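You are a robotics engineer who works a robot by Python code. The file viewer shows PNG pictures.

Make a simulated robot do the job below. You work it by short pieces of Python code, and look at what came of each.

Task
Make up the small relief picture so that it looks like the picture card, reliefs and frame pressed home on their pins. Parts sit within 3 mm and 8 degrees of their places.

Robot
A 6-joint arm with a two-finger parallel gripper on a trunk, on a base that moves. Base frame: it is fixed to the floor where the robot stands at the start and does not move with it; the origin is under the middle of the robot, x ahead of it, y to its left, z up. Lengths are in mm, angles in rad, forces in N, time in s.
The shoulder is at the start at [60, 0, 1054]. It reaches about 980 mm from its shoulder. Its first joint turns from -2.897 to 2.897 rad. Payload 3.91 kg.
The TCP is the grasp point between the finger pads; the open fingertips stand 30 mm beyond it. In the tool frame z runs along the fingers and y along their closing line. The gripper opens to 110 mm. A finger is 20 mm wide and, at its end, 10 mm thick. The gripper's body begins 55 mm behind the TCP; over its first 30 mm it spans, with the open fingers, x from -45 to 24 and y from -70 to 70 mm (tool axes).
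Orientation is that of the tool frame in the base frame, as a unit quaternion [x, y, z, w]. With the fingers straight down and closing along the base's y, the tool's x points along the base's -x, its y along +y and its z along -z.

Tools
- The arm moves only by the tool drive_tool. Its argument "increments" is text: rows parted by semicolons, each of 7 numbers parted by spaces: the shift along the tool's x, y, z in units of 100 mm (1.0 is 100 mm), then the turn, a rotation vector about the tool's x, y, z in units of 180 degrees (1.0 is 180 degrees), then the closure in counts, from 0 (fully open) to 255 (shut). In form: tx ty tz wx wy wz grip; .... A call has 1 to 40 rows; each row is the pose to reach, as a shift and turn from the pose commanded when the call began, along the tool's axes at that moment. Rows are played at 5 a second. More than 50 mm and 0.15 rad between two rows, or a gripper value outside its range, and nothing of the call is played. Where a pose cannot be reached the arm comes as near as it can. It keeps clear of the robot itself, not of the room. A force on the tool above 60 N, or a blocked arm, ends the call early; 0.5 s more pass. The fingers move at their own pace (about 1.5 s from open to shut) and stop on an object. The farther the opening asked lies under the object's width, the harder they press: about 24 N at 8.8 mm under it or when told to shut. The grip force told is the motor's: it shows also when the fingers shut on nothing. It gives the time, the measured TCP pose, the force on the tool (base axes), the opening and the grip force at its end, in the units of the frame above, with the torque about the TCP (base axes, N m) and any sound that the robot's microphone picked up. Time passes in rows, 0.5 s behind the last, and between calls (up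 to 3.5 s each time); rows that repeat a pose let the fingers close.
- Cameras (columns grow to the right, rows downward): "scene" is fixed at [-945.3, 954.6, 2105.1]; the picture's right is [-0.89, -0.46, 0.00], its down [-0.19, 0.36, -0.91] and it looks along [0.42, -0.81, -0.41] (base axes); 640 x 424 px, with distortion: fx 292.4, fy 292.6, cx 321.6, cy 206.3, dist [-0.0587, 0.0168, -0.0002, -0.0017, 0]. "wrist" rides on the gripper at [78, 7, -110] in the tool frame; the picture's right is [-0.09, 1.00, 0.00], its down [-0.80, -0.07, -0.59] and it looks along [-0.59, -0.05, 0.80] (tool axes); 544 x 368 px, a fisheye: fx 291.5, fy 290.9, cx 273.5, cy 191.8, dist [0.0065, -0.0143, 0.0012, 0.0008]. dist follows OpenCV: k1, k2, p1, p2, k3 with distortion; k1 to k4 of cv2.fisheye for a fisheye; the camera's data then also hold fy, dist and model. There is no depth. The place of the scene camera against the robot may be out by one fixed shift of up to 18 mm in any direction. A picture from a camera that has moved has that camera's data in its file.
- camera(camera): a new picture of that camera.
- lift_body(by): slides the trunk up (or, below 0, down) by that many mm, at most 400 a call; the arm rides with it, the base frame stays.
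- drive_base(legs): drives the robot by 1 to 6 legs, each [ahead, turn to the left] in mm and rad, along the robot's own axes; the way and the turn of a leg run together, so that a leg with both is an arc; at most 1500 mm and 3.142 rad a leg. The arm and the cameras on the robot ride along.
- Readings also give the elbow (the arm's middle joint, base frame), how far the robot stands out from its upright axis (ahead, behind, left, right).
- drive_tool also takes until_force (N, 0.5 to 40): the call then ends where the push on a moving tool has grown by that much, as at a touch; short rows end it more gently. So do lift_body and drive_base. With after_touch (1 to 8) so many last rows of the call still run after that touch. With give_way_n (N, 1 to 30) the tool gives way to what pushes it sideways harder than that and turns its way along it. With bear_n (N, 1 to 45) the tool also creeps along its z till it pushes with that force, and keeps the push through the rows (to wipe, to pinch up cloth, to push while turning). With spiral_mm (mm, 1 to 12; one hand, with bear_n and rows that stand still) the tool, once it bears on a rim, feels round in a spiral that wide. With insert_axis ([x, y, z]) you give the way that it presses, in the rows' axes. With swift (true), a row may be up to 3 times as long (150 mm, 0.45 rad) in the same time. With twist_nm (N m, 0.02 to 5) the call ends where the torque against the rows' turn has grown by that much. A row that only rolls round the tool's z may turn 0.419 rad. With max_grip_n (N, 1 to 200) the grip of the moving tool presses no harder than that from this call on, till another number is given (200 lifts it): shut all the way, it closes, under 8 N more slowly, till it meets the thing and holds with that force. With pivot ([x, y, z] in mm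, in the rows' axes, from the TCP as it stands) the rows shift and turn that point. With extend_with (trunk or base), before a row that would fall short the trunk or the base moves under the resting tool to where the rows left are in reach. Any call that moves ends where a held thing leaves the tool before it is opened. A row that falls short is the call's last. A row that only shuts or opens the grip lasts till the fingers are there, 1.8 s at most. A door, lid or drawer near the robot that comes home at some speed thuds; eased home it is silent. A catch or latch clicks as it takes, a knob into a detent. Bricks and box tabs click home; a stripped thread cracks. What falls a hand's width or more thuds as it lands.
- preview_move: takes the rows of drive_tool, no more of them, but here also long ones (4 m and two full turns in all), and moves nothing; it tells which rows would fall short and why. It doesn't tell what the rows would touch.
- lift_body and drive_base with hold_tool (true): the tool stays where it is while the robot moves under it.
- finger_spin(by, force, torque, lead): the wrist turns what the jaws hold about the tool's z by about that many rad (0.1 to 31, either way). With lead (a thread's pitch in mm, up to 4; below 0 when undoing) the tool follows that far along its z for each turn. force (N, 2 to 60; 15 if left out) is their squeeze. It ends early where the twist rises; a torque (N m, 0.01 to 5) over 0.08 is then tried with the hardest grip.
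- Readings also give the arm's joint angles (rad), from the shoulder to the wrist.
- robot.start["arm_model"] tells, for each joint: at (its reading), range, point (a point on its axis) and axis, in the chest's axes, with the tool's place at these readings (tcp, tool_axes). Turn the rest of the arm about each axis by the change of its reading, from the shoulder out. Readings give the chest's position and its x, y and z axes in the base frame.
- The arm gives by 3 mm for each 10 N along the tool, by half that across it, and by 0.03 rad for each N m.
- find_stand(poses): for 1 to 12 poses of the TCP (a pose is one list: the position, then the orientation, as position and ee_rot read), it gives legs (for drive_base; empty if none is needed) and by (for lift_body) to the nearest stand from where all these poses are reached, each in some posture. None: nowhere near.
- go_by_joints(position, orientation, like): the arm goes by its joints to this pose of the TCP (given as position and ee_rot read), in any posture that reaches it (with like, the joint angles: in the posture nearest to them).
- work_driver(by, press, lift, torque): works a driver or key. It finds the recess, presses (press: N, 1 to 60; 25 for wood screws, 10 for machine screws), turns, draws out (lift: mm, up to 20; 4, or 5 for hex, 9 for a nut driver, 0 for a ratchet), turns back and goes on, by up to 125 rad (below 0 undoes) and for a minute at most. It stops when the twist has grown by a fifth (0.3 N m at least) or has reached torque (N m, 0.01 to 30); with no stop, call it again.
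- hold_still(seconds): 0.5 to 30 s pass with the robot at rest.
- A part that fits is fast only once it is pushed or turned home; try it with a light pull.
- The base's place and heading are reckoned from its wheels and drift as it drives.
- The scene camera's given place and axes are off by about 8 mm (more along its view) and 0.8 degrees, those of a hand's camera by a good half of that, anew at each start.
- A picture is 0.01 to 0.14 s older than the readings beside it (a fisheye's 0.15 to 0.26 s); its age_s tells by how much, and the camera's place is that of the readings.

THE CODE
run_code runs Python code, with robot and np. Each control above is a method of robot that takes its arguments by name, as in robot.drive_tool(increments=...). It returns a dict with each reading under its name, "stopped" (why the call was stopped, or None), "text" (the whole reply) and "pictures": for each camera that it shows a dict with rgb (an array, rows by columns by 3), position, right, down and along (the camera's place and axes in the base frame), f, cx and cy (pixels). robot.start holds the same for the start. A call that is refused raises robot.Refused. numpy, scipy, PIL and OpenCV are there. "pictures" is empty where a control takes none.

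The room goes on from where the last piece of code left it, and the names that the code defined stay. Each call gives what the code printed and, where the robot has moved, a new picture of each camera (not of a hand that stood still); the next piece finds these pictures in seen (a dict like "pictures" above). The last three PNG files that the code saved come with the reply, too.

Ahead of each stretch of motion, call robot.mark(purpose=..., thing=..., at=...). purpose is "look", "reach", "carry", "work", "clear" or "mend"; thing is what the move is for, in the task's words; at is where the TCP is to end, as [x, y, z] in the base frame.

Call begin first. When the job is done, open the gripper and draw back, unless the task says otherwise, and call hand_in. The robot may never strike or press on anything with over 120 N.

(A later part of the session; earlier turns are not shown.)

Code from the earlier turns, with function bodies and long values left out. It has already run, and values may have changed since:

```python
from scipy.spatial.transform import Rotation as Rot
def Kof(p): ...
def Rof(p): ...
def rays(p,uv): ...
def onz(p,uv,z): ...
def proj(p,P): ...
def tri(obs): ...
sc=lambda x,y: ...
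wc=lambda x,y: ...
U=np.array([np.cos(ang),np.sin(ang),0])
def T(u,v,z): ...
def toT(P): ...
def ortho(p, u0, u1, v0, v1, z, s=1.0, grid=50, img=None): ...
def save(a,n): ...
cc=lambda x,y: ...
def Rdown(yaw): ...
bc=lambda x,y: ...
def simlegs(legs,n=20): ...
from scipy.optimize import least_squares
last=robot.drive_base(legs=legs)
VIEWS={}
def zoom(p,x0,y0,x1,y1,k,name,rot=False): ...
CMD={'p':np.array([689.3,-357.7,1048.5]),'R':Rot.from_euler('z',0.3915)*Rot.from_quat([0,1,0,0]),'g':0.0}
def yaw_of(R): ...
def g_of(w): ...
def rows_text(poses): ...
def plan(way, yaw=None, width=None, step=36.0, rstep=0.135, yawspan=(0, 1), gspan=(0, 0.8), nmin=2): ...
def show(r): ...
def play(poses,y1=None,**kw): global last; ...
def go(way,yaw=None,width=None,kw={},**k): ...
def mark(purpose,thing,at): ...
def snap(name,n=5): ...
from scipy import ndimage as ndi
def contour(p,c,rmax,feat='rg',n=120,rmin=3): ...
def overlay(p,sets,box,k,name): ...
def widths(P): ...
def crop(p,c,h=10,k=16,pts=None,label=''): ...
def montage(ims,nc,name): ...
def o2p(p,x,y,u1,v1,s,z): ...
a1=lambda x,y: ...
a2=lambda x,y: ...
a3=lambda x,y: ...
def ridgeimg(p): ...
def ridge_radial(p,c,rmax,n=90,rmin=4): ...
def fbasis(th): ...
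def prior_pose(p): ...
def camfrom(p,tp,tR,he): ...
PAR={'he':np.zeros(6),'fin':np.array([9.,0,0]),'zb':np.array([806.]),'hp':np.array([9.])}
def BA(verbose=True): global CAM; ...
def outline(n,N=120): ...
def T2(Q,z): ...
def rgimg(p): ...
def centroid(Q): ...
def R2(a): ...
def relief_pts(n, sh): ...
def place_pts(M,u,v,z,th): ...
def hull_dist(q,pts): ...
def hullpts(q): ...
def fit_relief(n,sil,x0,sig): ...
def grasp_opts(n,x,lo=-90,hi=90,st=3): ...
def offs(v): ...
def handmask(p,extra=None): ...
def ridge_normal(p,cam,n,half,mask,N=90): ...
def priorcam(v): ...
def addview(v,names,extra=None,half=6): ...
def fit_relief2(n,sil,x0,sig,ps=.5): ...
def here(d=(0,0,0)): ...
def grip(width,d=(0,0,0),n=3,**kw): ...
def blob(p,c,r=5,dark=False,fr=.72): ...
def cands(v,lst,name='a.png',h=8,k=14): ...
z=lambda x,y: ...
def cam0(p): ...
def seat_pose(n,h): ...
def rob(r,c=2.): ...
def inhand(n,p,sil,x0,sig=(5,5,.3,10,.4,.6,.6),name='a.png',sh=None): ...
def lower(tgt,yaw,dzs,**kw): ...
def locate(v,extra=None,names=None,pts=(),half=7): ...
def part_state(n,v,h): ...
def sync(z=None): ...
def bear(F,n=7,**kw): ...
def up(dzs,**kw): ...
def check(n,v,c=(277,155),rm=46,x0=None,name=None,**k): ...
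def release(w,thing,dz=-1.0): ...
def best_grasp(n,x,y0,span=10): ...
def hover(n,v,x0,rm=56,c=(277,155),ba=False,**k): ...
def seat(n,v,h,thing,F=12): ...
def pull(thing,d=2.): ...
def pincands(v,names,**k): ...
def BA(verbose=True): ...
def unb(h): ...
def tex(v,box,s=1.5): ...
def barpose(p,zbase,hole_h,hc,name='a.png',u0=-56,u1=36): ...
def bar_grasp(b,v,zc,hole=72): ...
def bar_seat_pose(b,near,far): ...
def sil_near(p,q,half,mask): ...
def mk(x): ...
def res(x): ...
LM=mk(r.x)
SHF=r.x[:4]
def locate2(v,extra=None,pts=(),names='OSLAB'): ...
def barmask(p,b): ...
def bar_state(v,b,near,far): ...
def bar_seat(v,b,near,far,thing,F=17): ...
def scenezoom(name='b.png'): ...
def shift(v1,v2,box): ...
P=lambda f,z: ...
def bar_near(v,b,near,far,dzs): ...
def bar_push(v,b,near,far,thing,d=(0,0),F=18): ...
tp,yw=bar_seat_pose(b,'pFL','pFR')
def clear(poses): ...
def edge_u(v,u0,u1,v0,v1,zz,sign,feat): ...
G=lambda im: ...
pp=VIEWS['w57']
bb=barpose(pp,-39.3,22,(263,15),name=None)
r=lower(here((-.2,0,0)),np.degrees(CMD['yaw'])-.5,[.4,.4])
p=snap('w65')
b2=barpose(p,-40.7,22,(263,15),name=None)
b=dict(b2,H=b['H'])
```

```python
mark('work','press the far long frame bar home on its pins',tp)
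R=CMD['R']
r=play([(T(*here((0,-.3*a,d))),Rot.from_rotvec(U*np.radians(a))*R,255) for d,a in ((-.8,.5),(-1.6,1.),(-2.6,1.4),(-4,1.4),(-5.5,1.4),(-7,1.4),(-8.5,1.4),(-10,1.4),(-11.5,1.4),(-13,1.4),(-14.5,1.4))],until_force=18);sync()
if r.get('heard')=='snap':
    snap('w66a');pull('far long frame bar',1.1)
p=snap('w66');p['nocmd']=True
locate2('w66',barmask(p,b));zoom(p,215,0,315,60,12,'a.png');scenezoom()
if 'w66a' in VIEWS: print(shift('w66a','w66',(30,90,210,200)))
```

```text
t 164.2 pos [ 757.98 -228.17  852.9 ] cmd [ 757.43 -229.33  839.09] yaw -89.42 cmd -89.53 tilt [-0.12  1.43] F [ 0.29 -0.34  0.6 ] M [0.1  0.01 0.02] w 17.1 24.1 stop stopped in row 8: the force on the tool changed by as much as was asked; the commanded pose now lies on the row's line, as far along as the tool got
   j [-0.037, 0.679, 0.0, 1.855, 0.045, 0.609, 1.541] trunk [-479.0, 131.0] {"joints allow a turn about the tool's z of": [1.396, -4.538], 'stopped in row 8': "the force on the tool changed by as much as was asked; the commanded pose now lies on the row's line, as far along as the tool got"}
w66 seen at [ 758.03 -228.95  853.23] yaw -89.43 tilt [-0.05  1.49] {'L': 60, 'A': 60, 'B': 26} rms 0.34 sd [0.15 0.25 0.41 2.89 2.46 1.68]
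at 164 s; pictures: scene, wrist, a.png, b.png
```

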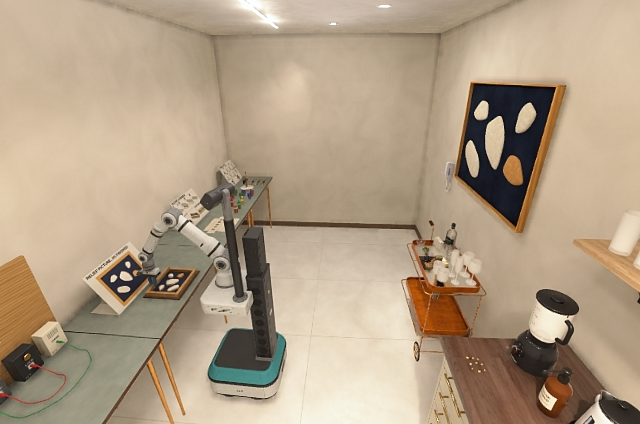

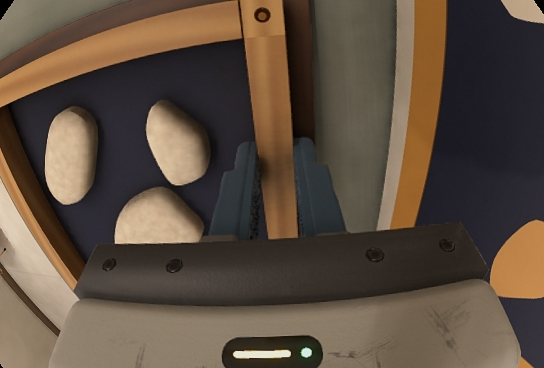

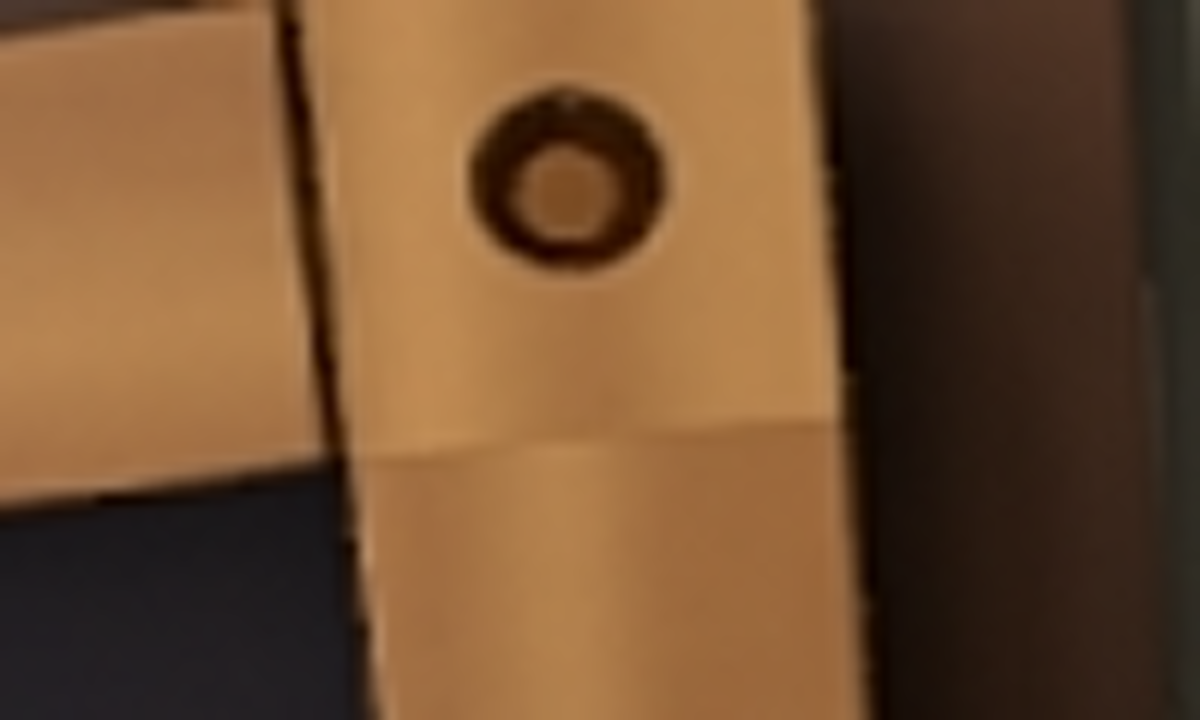

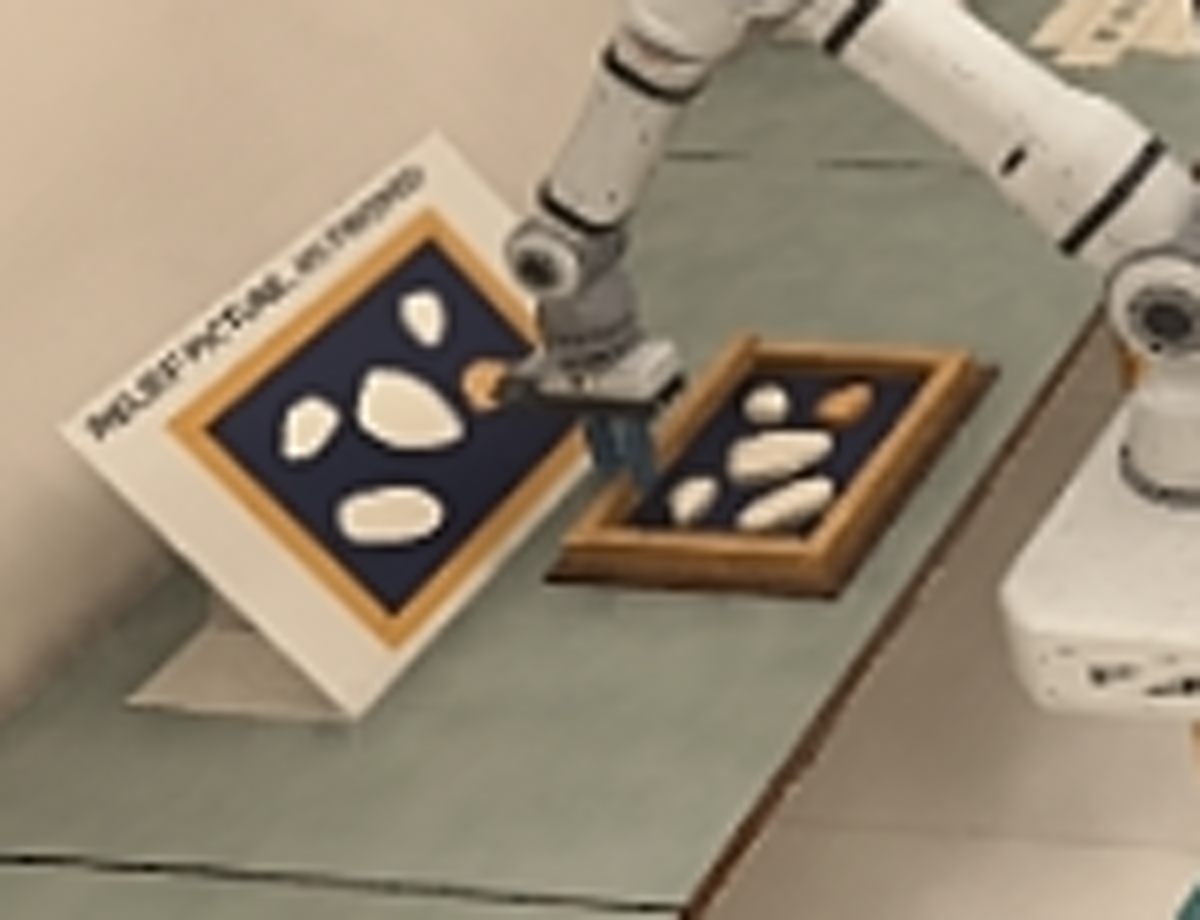

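```python
mark('mend','far long frame bar: grip nearer its right end',(759.3,-342,853))
play([(CMD['p'],CMD['R'],g_of(27))]*2)
poses,y1=plan([here((0,-5,30)),(759,-300,892),(759,-343,884)],-89.4,28)
n=len(poses);poses=[(P,Rot.from_rotvec(-U*np.radians(1.4)*(i+1)/n)*R_,g) for i,(P,R_,g) in enumerate(poses)]
play(poses,y1)
p=snap('w67')
locate2('w67',names='OSB');print(proj(CAM['w67'],T(*PAR['p_pFR'])))
zoom(p,235,180,335,245,12,'a.png');scenezoom()
```

```text
t 164.9 pos [ 756.39 -228.57  853.7 ] cmd [ 757.43 -229.33  852.72] yaw -89.42 cmd -89.53 tilt [-0.12  1.43] F [-0.15 -0.59  0.4 ] M [0.   0.01 0.02] w 27.2 0.0 stop None
   j [-0.038, 0.679, 0.0, 1.857, 0.045, 0.607, 1.541] trunk [-479.0, 131.0] {'mean force': [-0.02, -0.18, 0.24], "joints allow a turn about the tool's z of": [1.396, -4.538]}
t 166.5 pos [ 757.96 -343.09  885.4 ] cmd [ 759. -343.  884.] yaw -89.42 cmd -89.40 tilt [0.1  0.48] F [-0.09  0.04  0.3 ] M [ 0.03  0.02 -0.04] w 27.2 0.1 stop None
   j [0.171, 0.639, 0.0, 1.815, 0.01, 0.688, 1.361] trunk [-479.0, 131.0] {"joints allow a turn about the tool's z of": [1.571, -4.363]}
w67 seen at [ 758.47 -340.52  884.4 ] yaw -89.41 tilt [0.04 0.39] {'O': 60, 'S': 40, 'B': 60} rms 0.32 sd [0.24 0.29 0.42 2.76 2.77 1.63]
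[[284.77 223.02]]
at 166 s; pictures: scene, wrist, a.png, b.png
```

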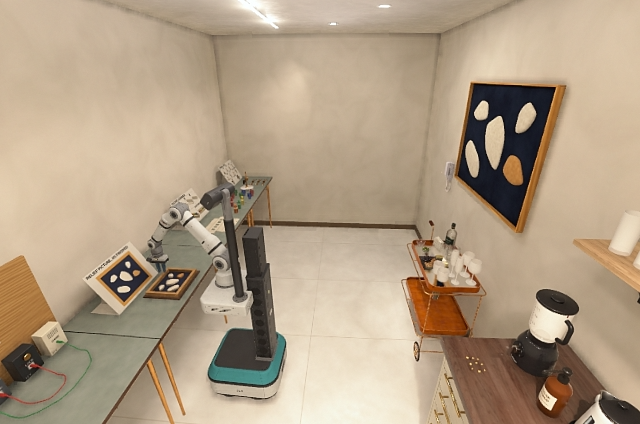

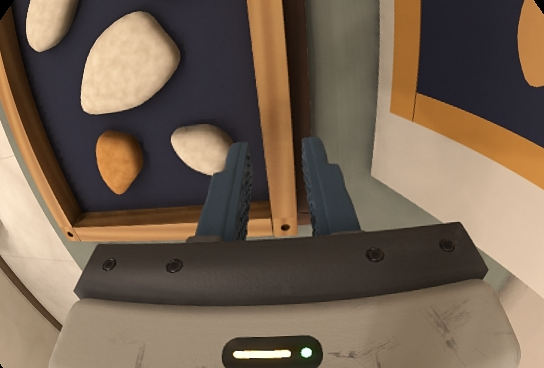

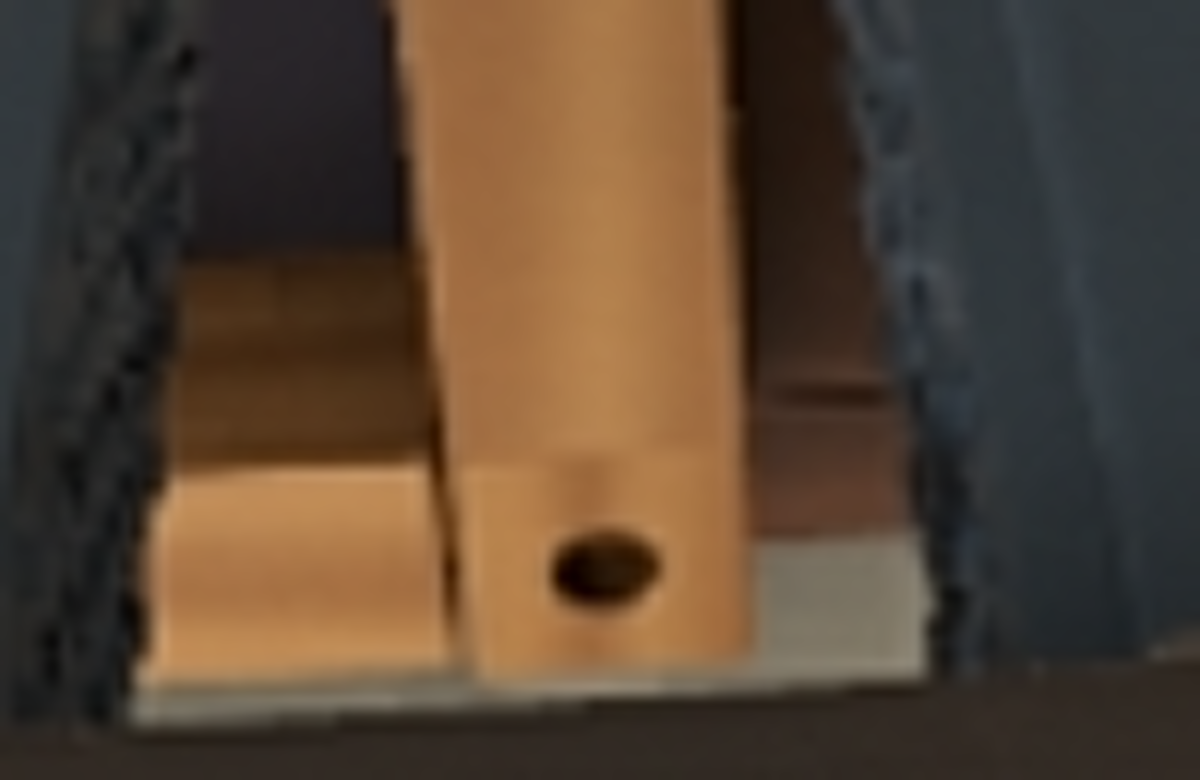

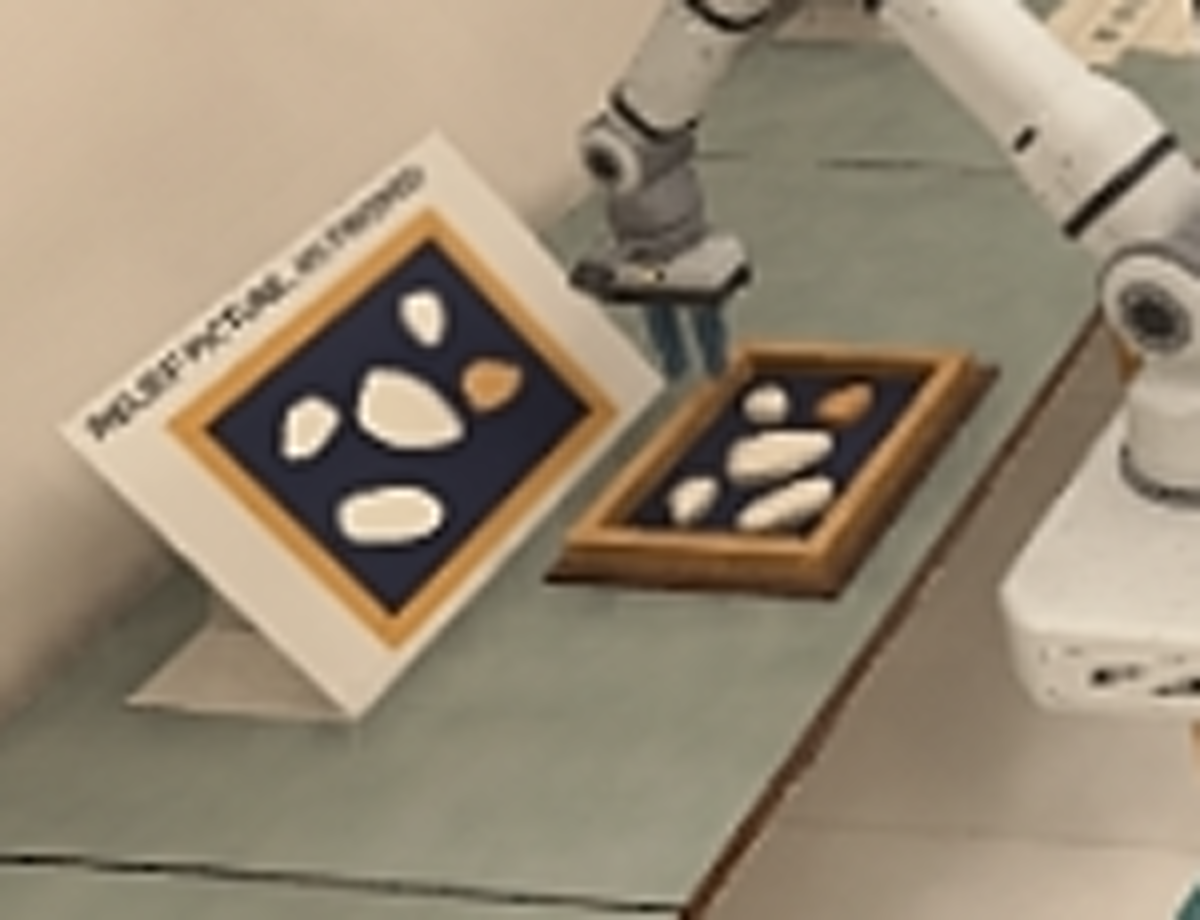

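```python
o,dy=offs('w67');print(o,dy)
print(edge_u('w67',762,775,-400,-280,832.6,1,lambda im:im[...,0]),edge_u('w67',742,755,-390,-280,832.6,-1,lambda im:im[...,0]))
mark('reach','far long frame bar',(759,-286,852))
go([np.array([759,-290,878])+o,np.array([758.9,-286,852])+o],None,28)
assert np.linalg.norm(last['wrist_force'])<3
grip(0)
mark('work','press the far long frame bar home on its pins',(759,-286,852))
r=up([-1.5,-3,-4.5,-6,-7.5,-9,-10.5,-12],until_force=18);sync()
if r.get('heard')=='snap':
    snap('w68a');pull('far long frame bar',1.1)
p=snap('w68');p['nocmd']=True
if 'w68a' in VIEWS: print(shift('w68a','w68',(30,60,210,200)))
```

```text
[ 0.53 -2.48 -0.4 ] 0.012458888577665897
u(-230)=766.93 ang 0.71 mad 0.09 u(-230)=748.89 ang 0.66 mad 0.06
t 167.6 pos [ 758.76 -287.07  851.8 ] cmd [ 759.43 -288.48  851.6 ] yaw -89.16 cmd -89.40 tilt [0.   0.41] F [ 0.2 -0.3 -0.2] M [0.03 0.03 0.02] w 27.2 0.0 stop None
   j [0.066, 0.688, 0.0, 1.843, 0.009, 0.611, 1.468] trunk [-479.0, 131.0] {"joints allow a turn about the tool's z of": [1.396, -4.363]}
t 168.5 pos [ 758.32 -287.09  851.5 ] cmd [ 759.43 -288.48  851.6 ] yaw -89.16 cmd -89.40 tilt [-0.1   0.35] F [-2.47  0.09  0.2 ] M [-0.02  0.04 -0.02] w 17.2 23.9 stop None
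   j [0.066, 0.688, 0.0, 1.843, 0.009, 0.613, 1.466] trunk [-479.0, 131.0] {'mean force': [-1.24, -0.47, -0.19], "joints allow a turn about the tool's z of": [1.396, -4.363]}
t 170.7 pos [ 758.58 -286.99  850.1 ] cmd [ 759.43 -288.48  839.6 ] yaw -89.16 cmd -89.40 tilt [0.   0.41] F [-4.1 -0.4  2.3] M [-0.    0.02  0.01] w 17.2 24.4 stop stopped in row 8: the force on the tool changed by as much as was asked; the commanded pose now lies on the row's line, as far along as the tool got
   j [0.066, 0.689, 0.0, 1.845, 0.009, 0.609, 1.466] trunk [-479.0, 131.0] {"joints allow a turn about the tool's z of": [1.396, -4.363], 'heard': 'snap', 'stopped in row 8': "the force on the tool changed by as much as was asked; the commanded pose now lies on the row's line, as far along as the tool got"}
t 171.3 pos [ 758.58 -286.99  850.1 ] cmd [ 759.43 -288.48  851.14] yaw -89.16 cmd -89.40 tilt [-0.1   0.35] F [-4.13 -0.71  0.6 ] M [-0.01  0.01 -0.03] w 17.2 24.5 stop None
   j [0.066, 0.689, 0.0, 1.845, 0.009, 0.609, 1.466] trunk [-479.0, 131.0] {"joints allow a turn about the tool's z of": [1.396, -4.363]}
[ 0.04 -0.06]
at 171 s; pictures: scene, wrist
```

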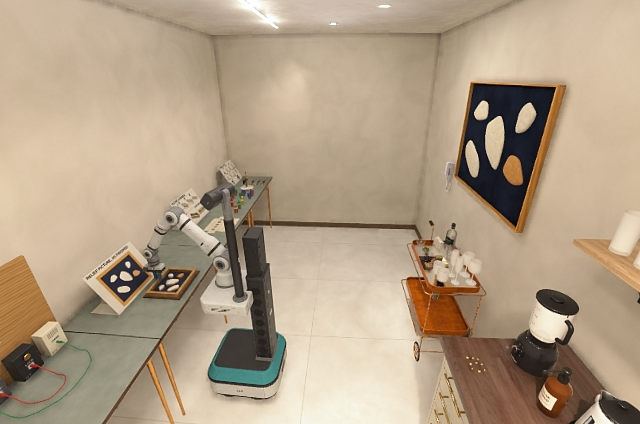

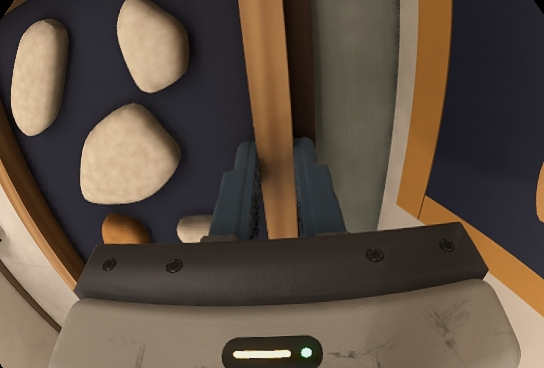

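```python
r=lower(here((-.5,0,0)),np.degrees(CMD['yaw']),[.6,1.2,1.2,1.2])
p=snap('w69');p['nocmd']=True
print(shift('w68a','w69',(30,60,210,200)))
```

```text
t 173.0 pos [ 759.39 -287.88  852.4 ] cmd [ 758.93 -288.48  852.34] yaw -89.42 cmd -89.40 tilt [0.22 0.29] F [-2.44  0.41 -3.1 ] M [-0.02 -0.1  -0.03] w 17.2 24.0 stop None
   j [0.068, 0.684, 0.0, 1.85, 0.009, 0.604, 1.466] trunk [-479.0, 131.0] {'mean force': [-1.41, -1.05, -0.95], "joints allow a turn about the tool's z of": [1.396, -4.363]}
[ 0.27 -0.3 ]
at 173 s; pictures: scene, wrist
```

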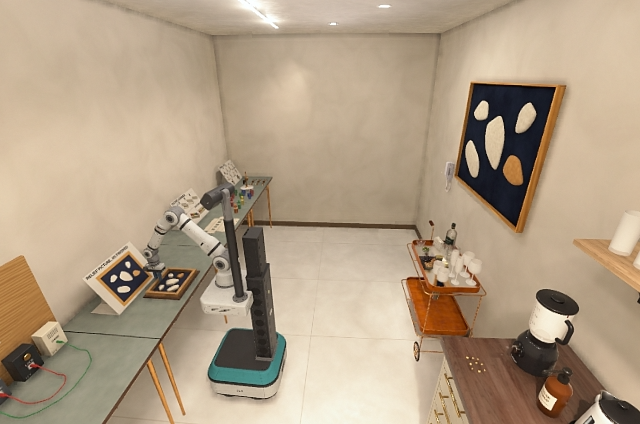

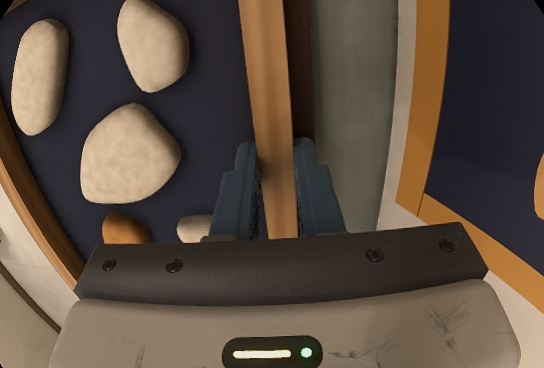

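```python
release(26,'far long frame bar',-.6)
mark('clear','the finished relief picture',(650,-195,1045))
go([here((0,0,110)),(650,-195,1045)],None,110,gspan=(.25,.95))
p=snap('w70')
locate2('w70')
save(ortho(CAM['w70'],520,795,-450,-120,824,3.5,grid=0),'a.png');scenezoom()
c=CAM['w70']
for n in 'SOLAB':
    q=sil_near(p,proj(c,LM[n]),4,handmask(p))
    if len(q)>20:
        xx=fit_relief(n,{'w70':q},[*centroid(outline(n)),PAR['zb'][0],0]+list(SHF),[9,9,.05,9,.02,.3,.3,.03]);print('   off',xx[:2]-centroid(outline(n)))
for n in ('pNL','pNR','pFL','pFR'):
    P=PAR['p_'+n];q=blob(p,proj(c,T(P[0],P[1],PAR['zb'][0]+22))[0],4,True);print(n,toT(onz(c,q,PAR['zb'][0]+22)[0])[:2]-P[:2])
```

```text
t 174.5 pos [ 759.61 -287.87  852.1 ] cmd [ 758.93 -288.48  851.74] yaw -89.42 cmd -89.40 tilt [-0.38  0.16] F [0.71 0.13 0.3 ] M [-0.02  0.02  0.01] w 26.2 0.0 stop None
   j [0.066, 0.688, 0.0, 1.841, 0.007, 0.618, 1.47] trunk [-479.0, 131.0] {"joints allow a turn about the tool's z of": [1.396, -4.363]}
t 177.2 pos [ 650.02 -193.33 1047.6 ] cmd [ 650. -195. 1045.] yaw -89.42 cmd -89.40 tilt [ 0.16 -0.03] F [-0.66 -0.26  0.  ] M [ 0.04 -0.02  0.  ] w 109.8 0.1 stop None
   j [-0.138, 0.155, 0.0, 2.056, -0.002, 0.93, 1.681] trunk [-479.0, 131.0] {"joints allow a turn about the tool's z of": [1.222, -4.538]}
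w70 seen at [ 649.98 -195.01 1045.67] yaw -89.34 tilt [ 0.17 -0.06] {'O': 59, 'S': 60, 'L': 60, 'A': 60, 'B': 60} rms 0.25 sd [0.64 0.61 0.56 2.63 2.69 1.24]
S [ 707.21 -350.86  810.63    0.91    1.03    9.37    5.93    0.29] +- [0.18 0.25 0.05 1.28 0.01 0.3  0.3  0.03] rms px 0.11
   off [0.23 0.14]
O [ 636.08 -354.25  810.63    0.34    1.02    9.34    5.92    0.29] +- [0.16 0.3  0.05 1.13 0.01 0.31 0.3  0.03] rms px 0.26
   off [-0.13 -0.42]
L [ 616.61 -219.73  810.63   -0.56    1.03    9.38    5.95    0.28] +- [0.15 0.19 0.05 0.44 0.   0.3  0.3  0.03] rms px 0.19
   off [ 0.14 -0.06]
A [ 701.43 -219.91  810.63   -0.11    1.03    9.39    5.95    0.28] +- [0.13 0.19 0.05 0.7  0.01 0.3  0.3  0.03] rms px 0.14
   off [0.04 0.08]
B [ 663.43 -284.63  810.63    0.05    1.04    9.36    5.94    0.28] +- [0.17 0.19 0.05 0.53 0.   0.3  0.3  0.03] rms px 0.13
   off [0.03 0.13]
pNL [-0.57 -0.48]
pNR [-0.64 -0.63]
pFL [-0.61  0.59]
pFR [-0.27 -0.18]
at 177 s; pictures: scene, wrist, a.png, b.png
```

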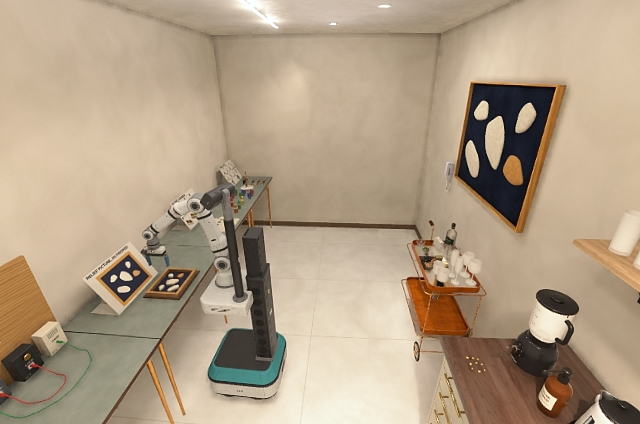

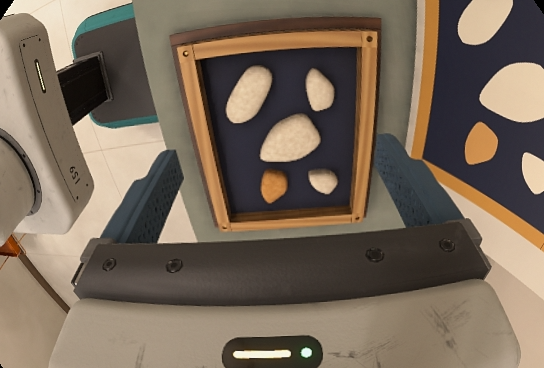

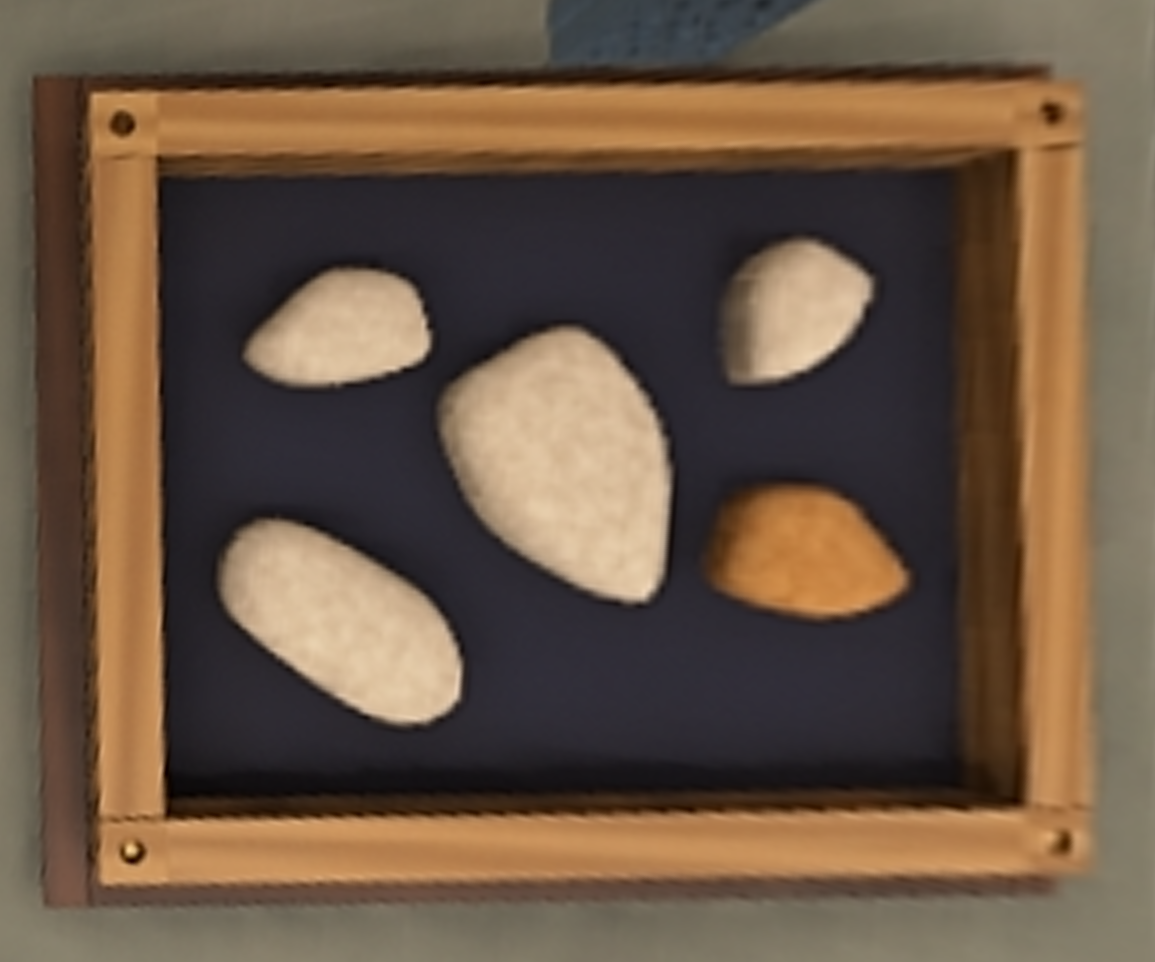

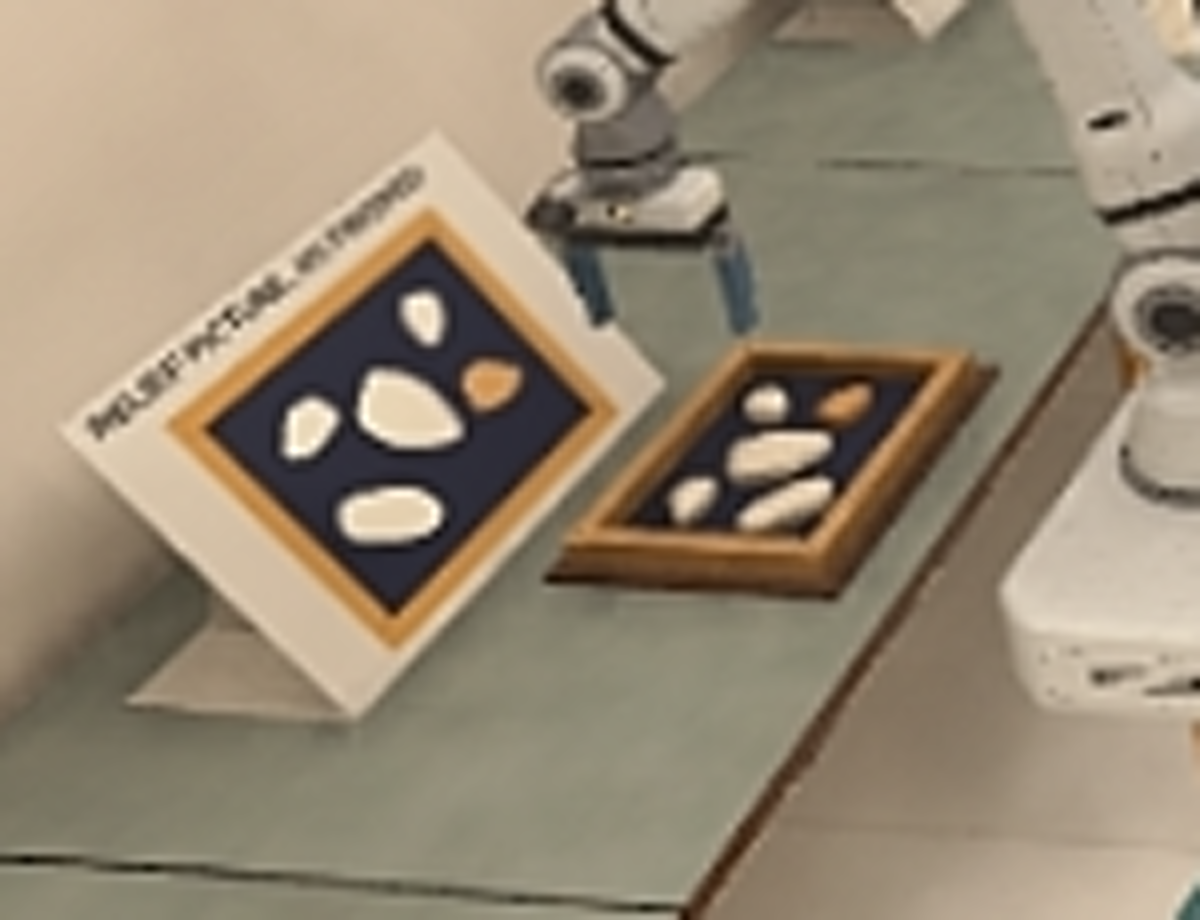

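Request:
hand_in()

```text
Handed in.
```

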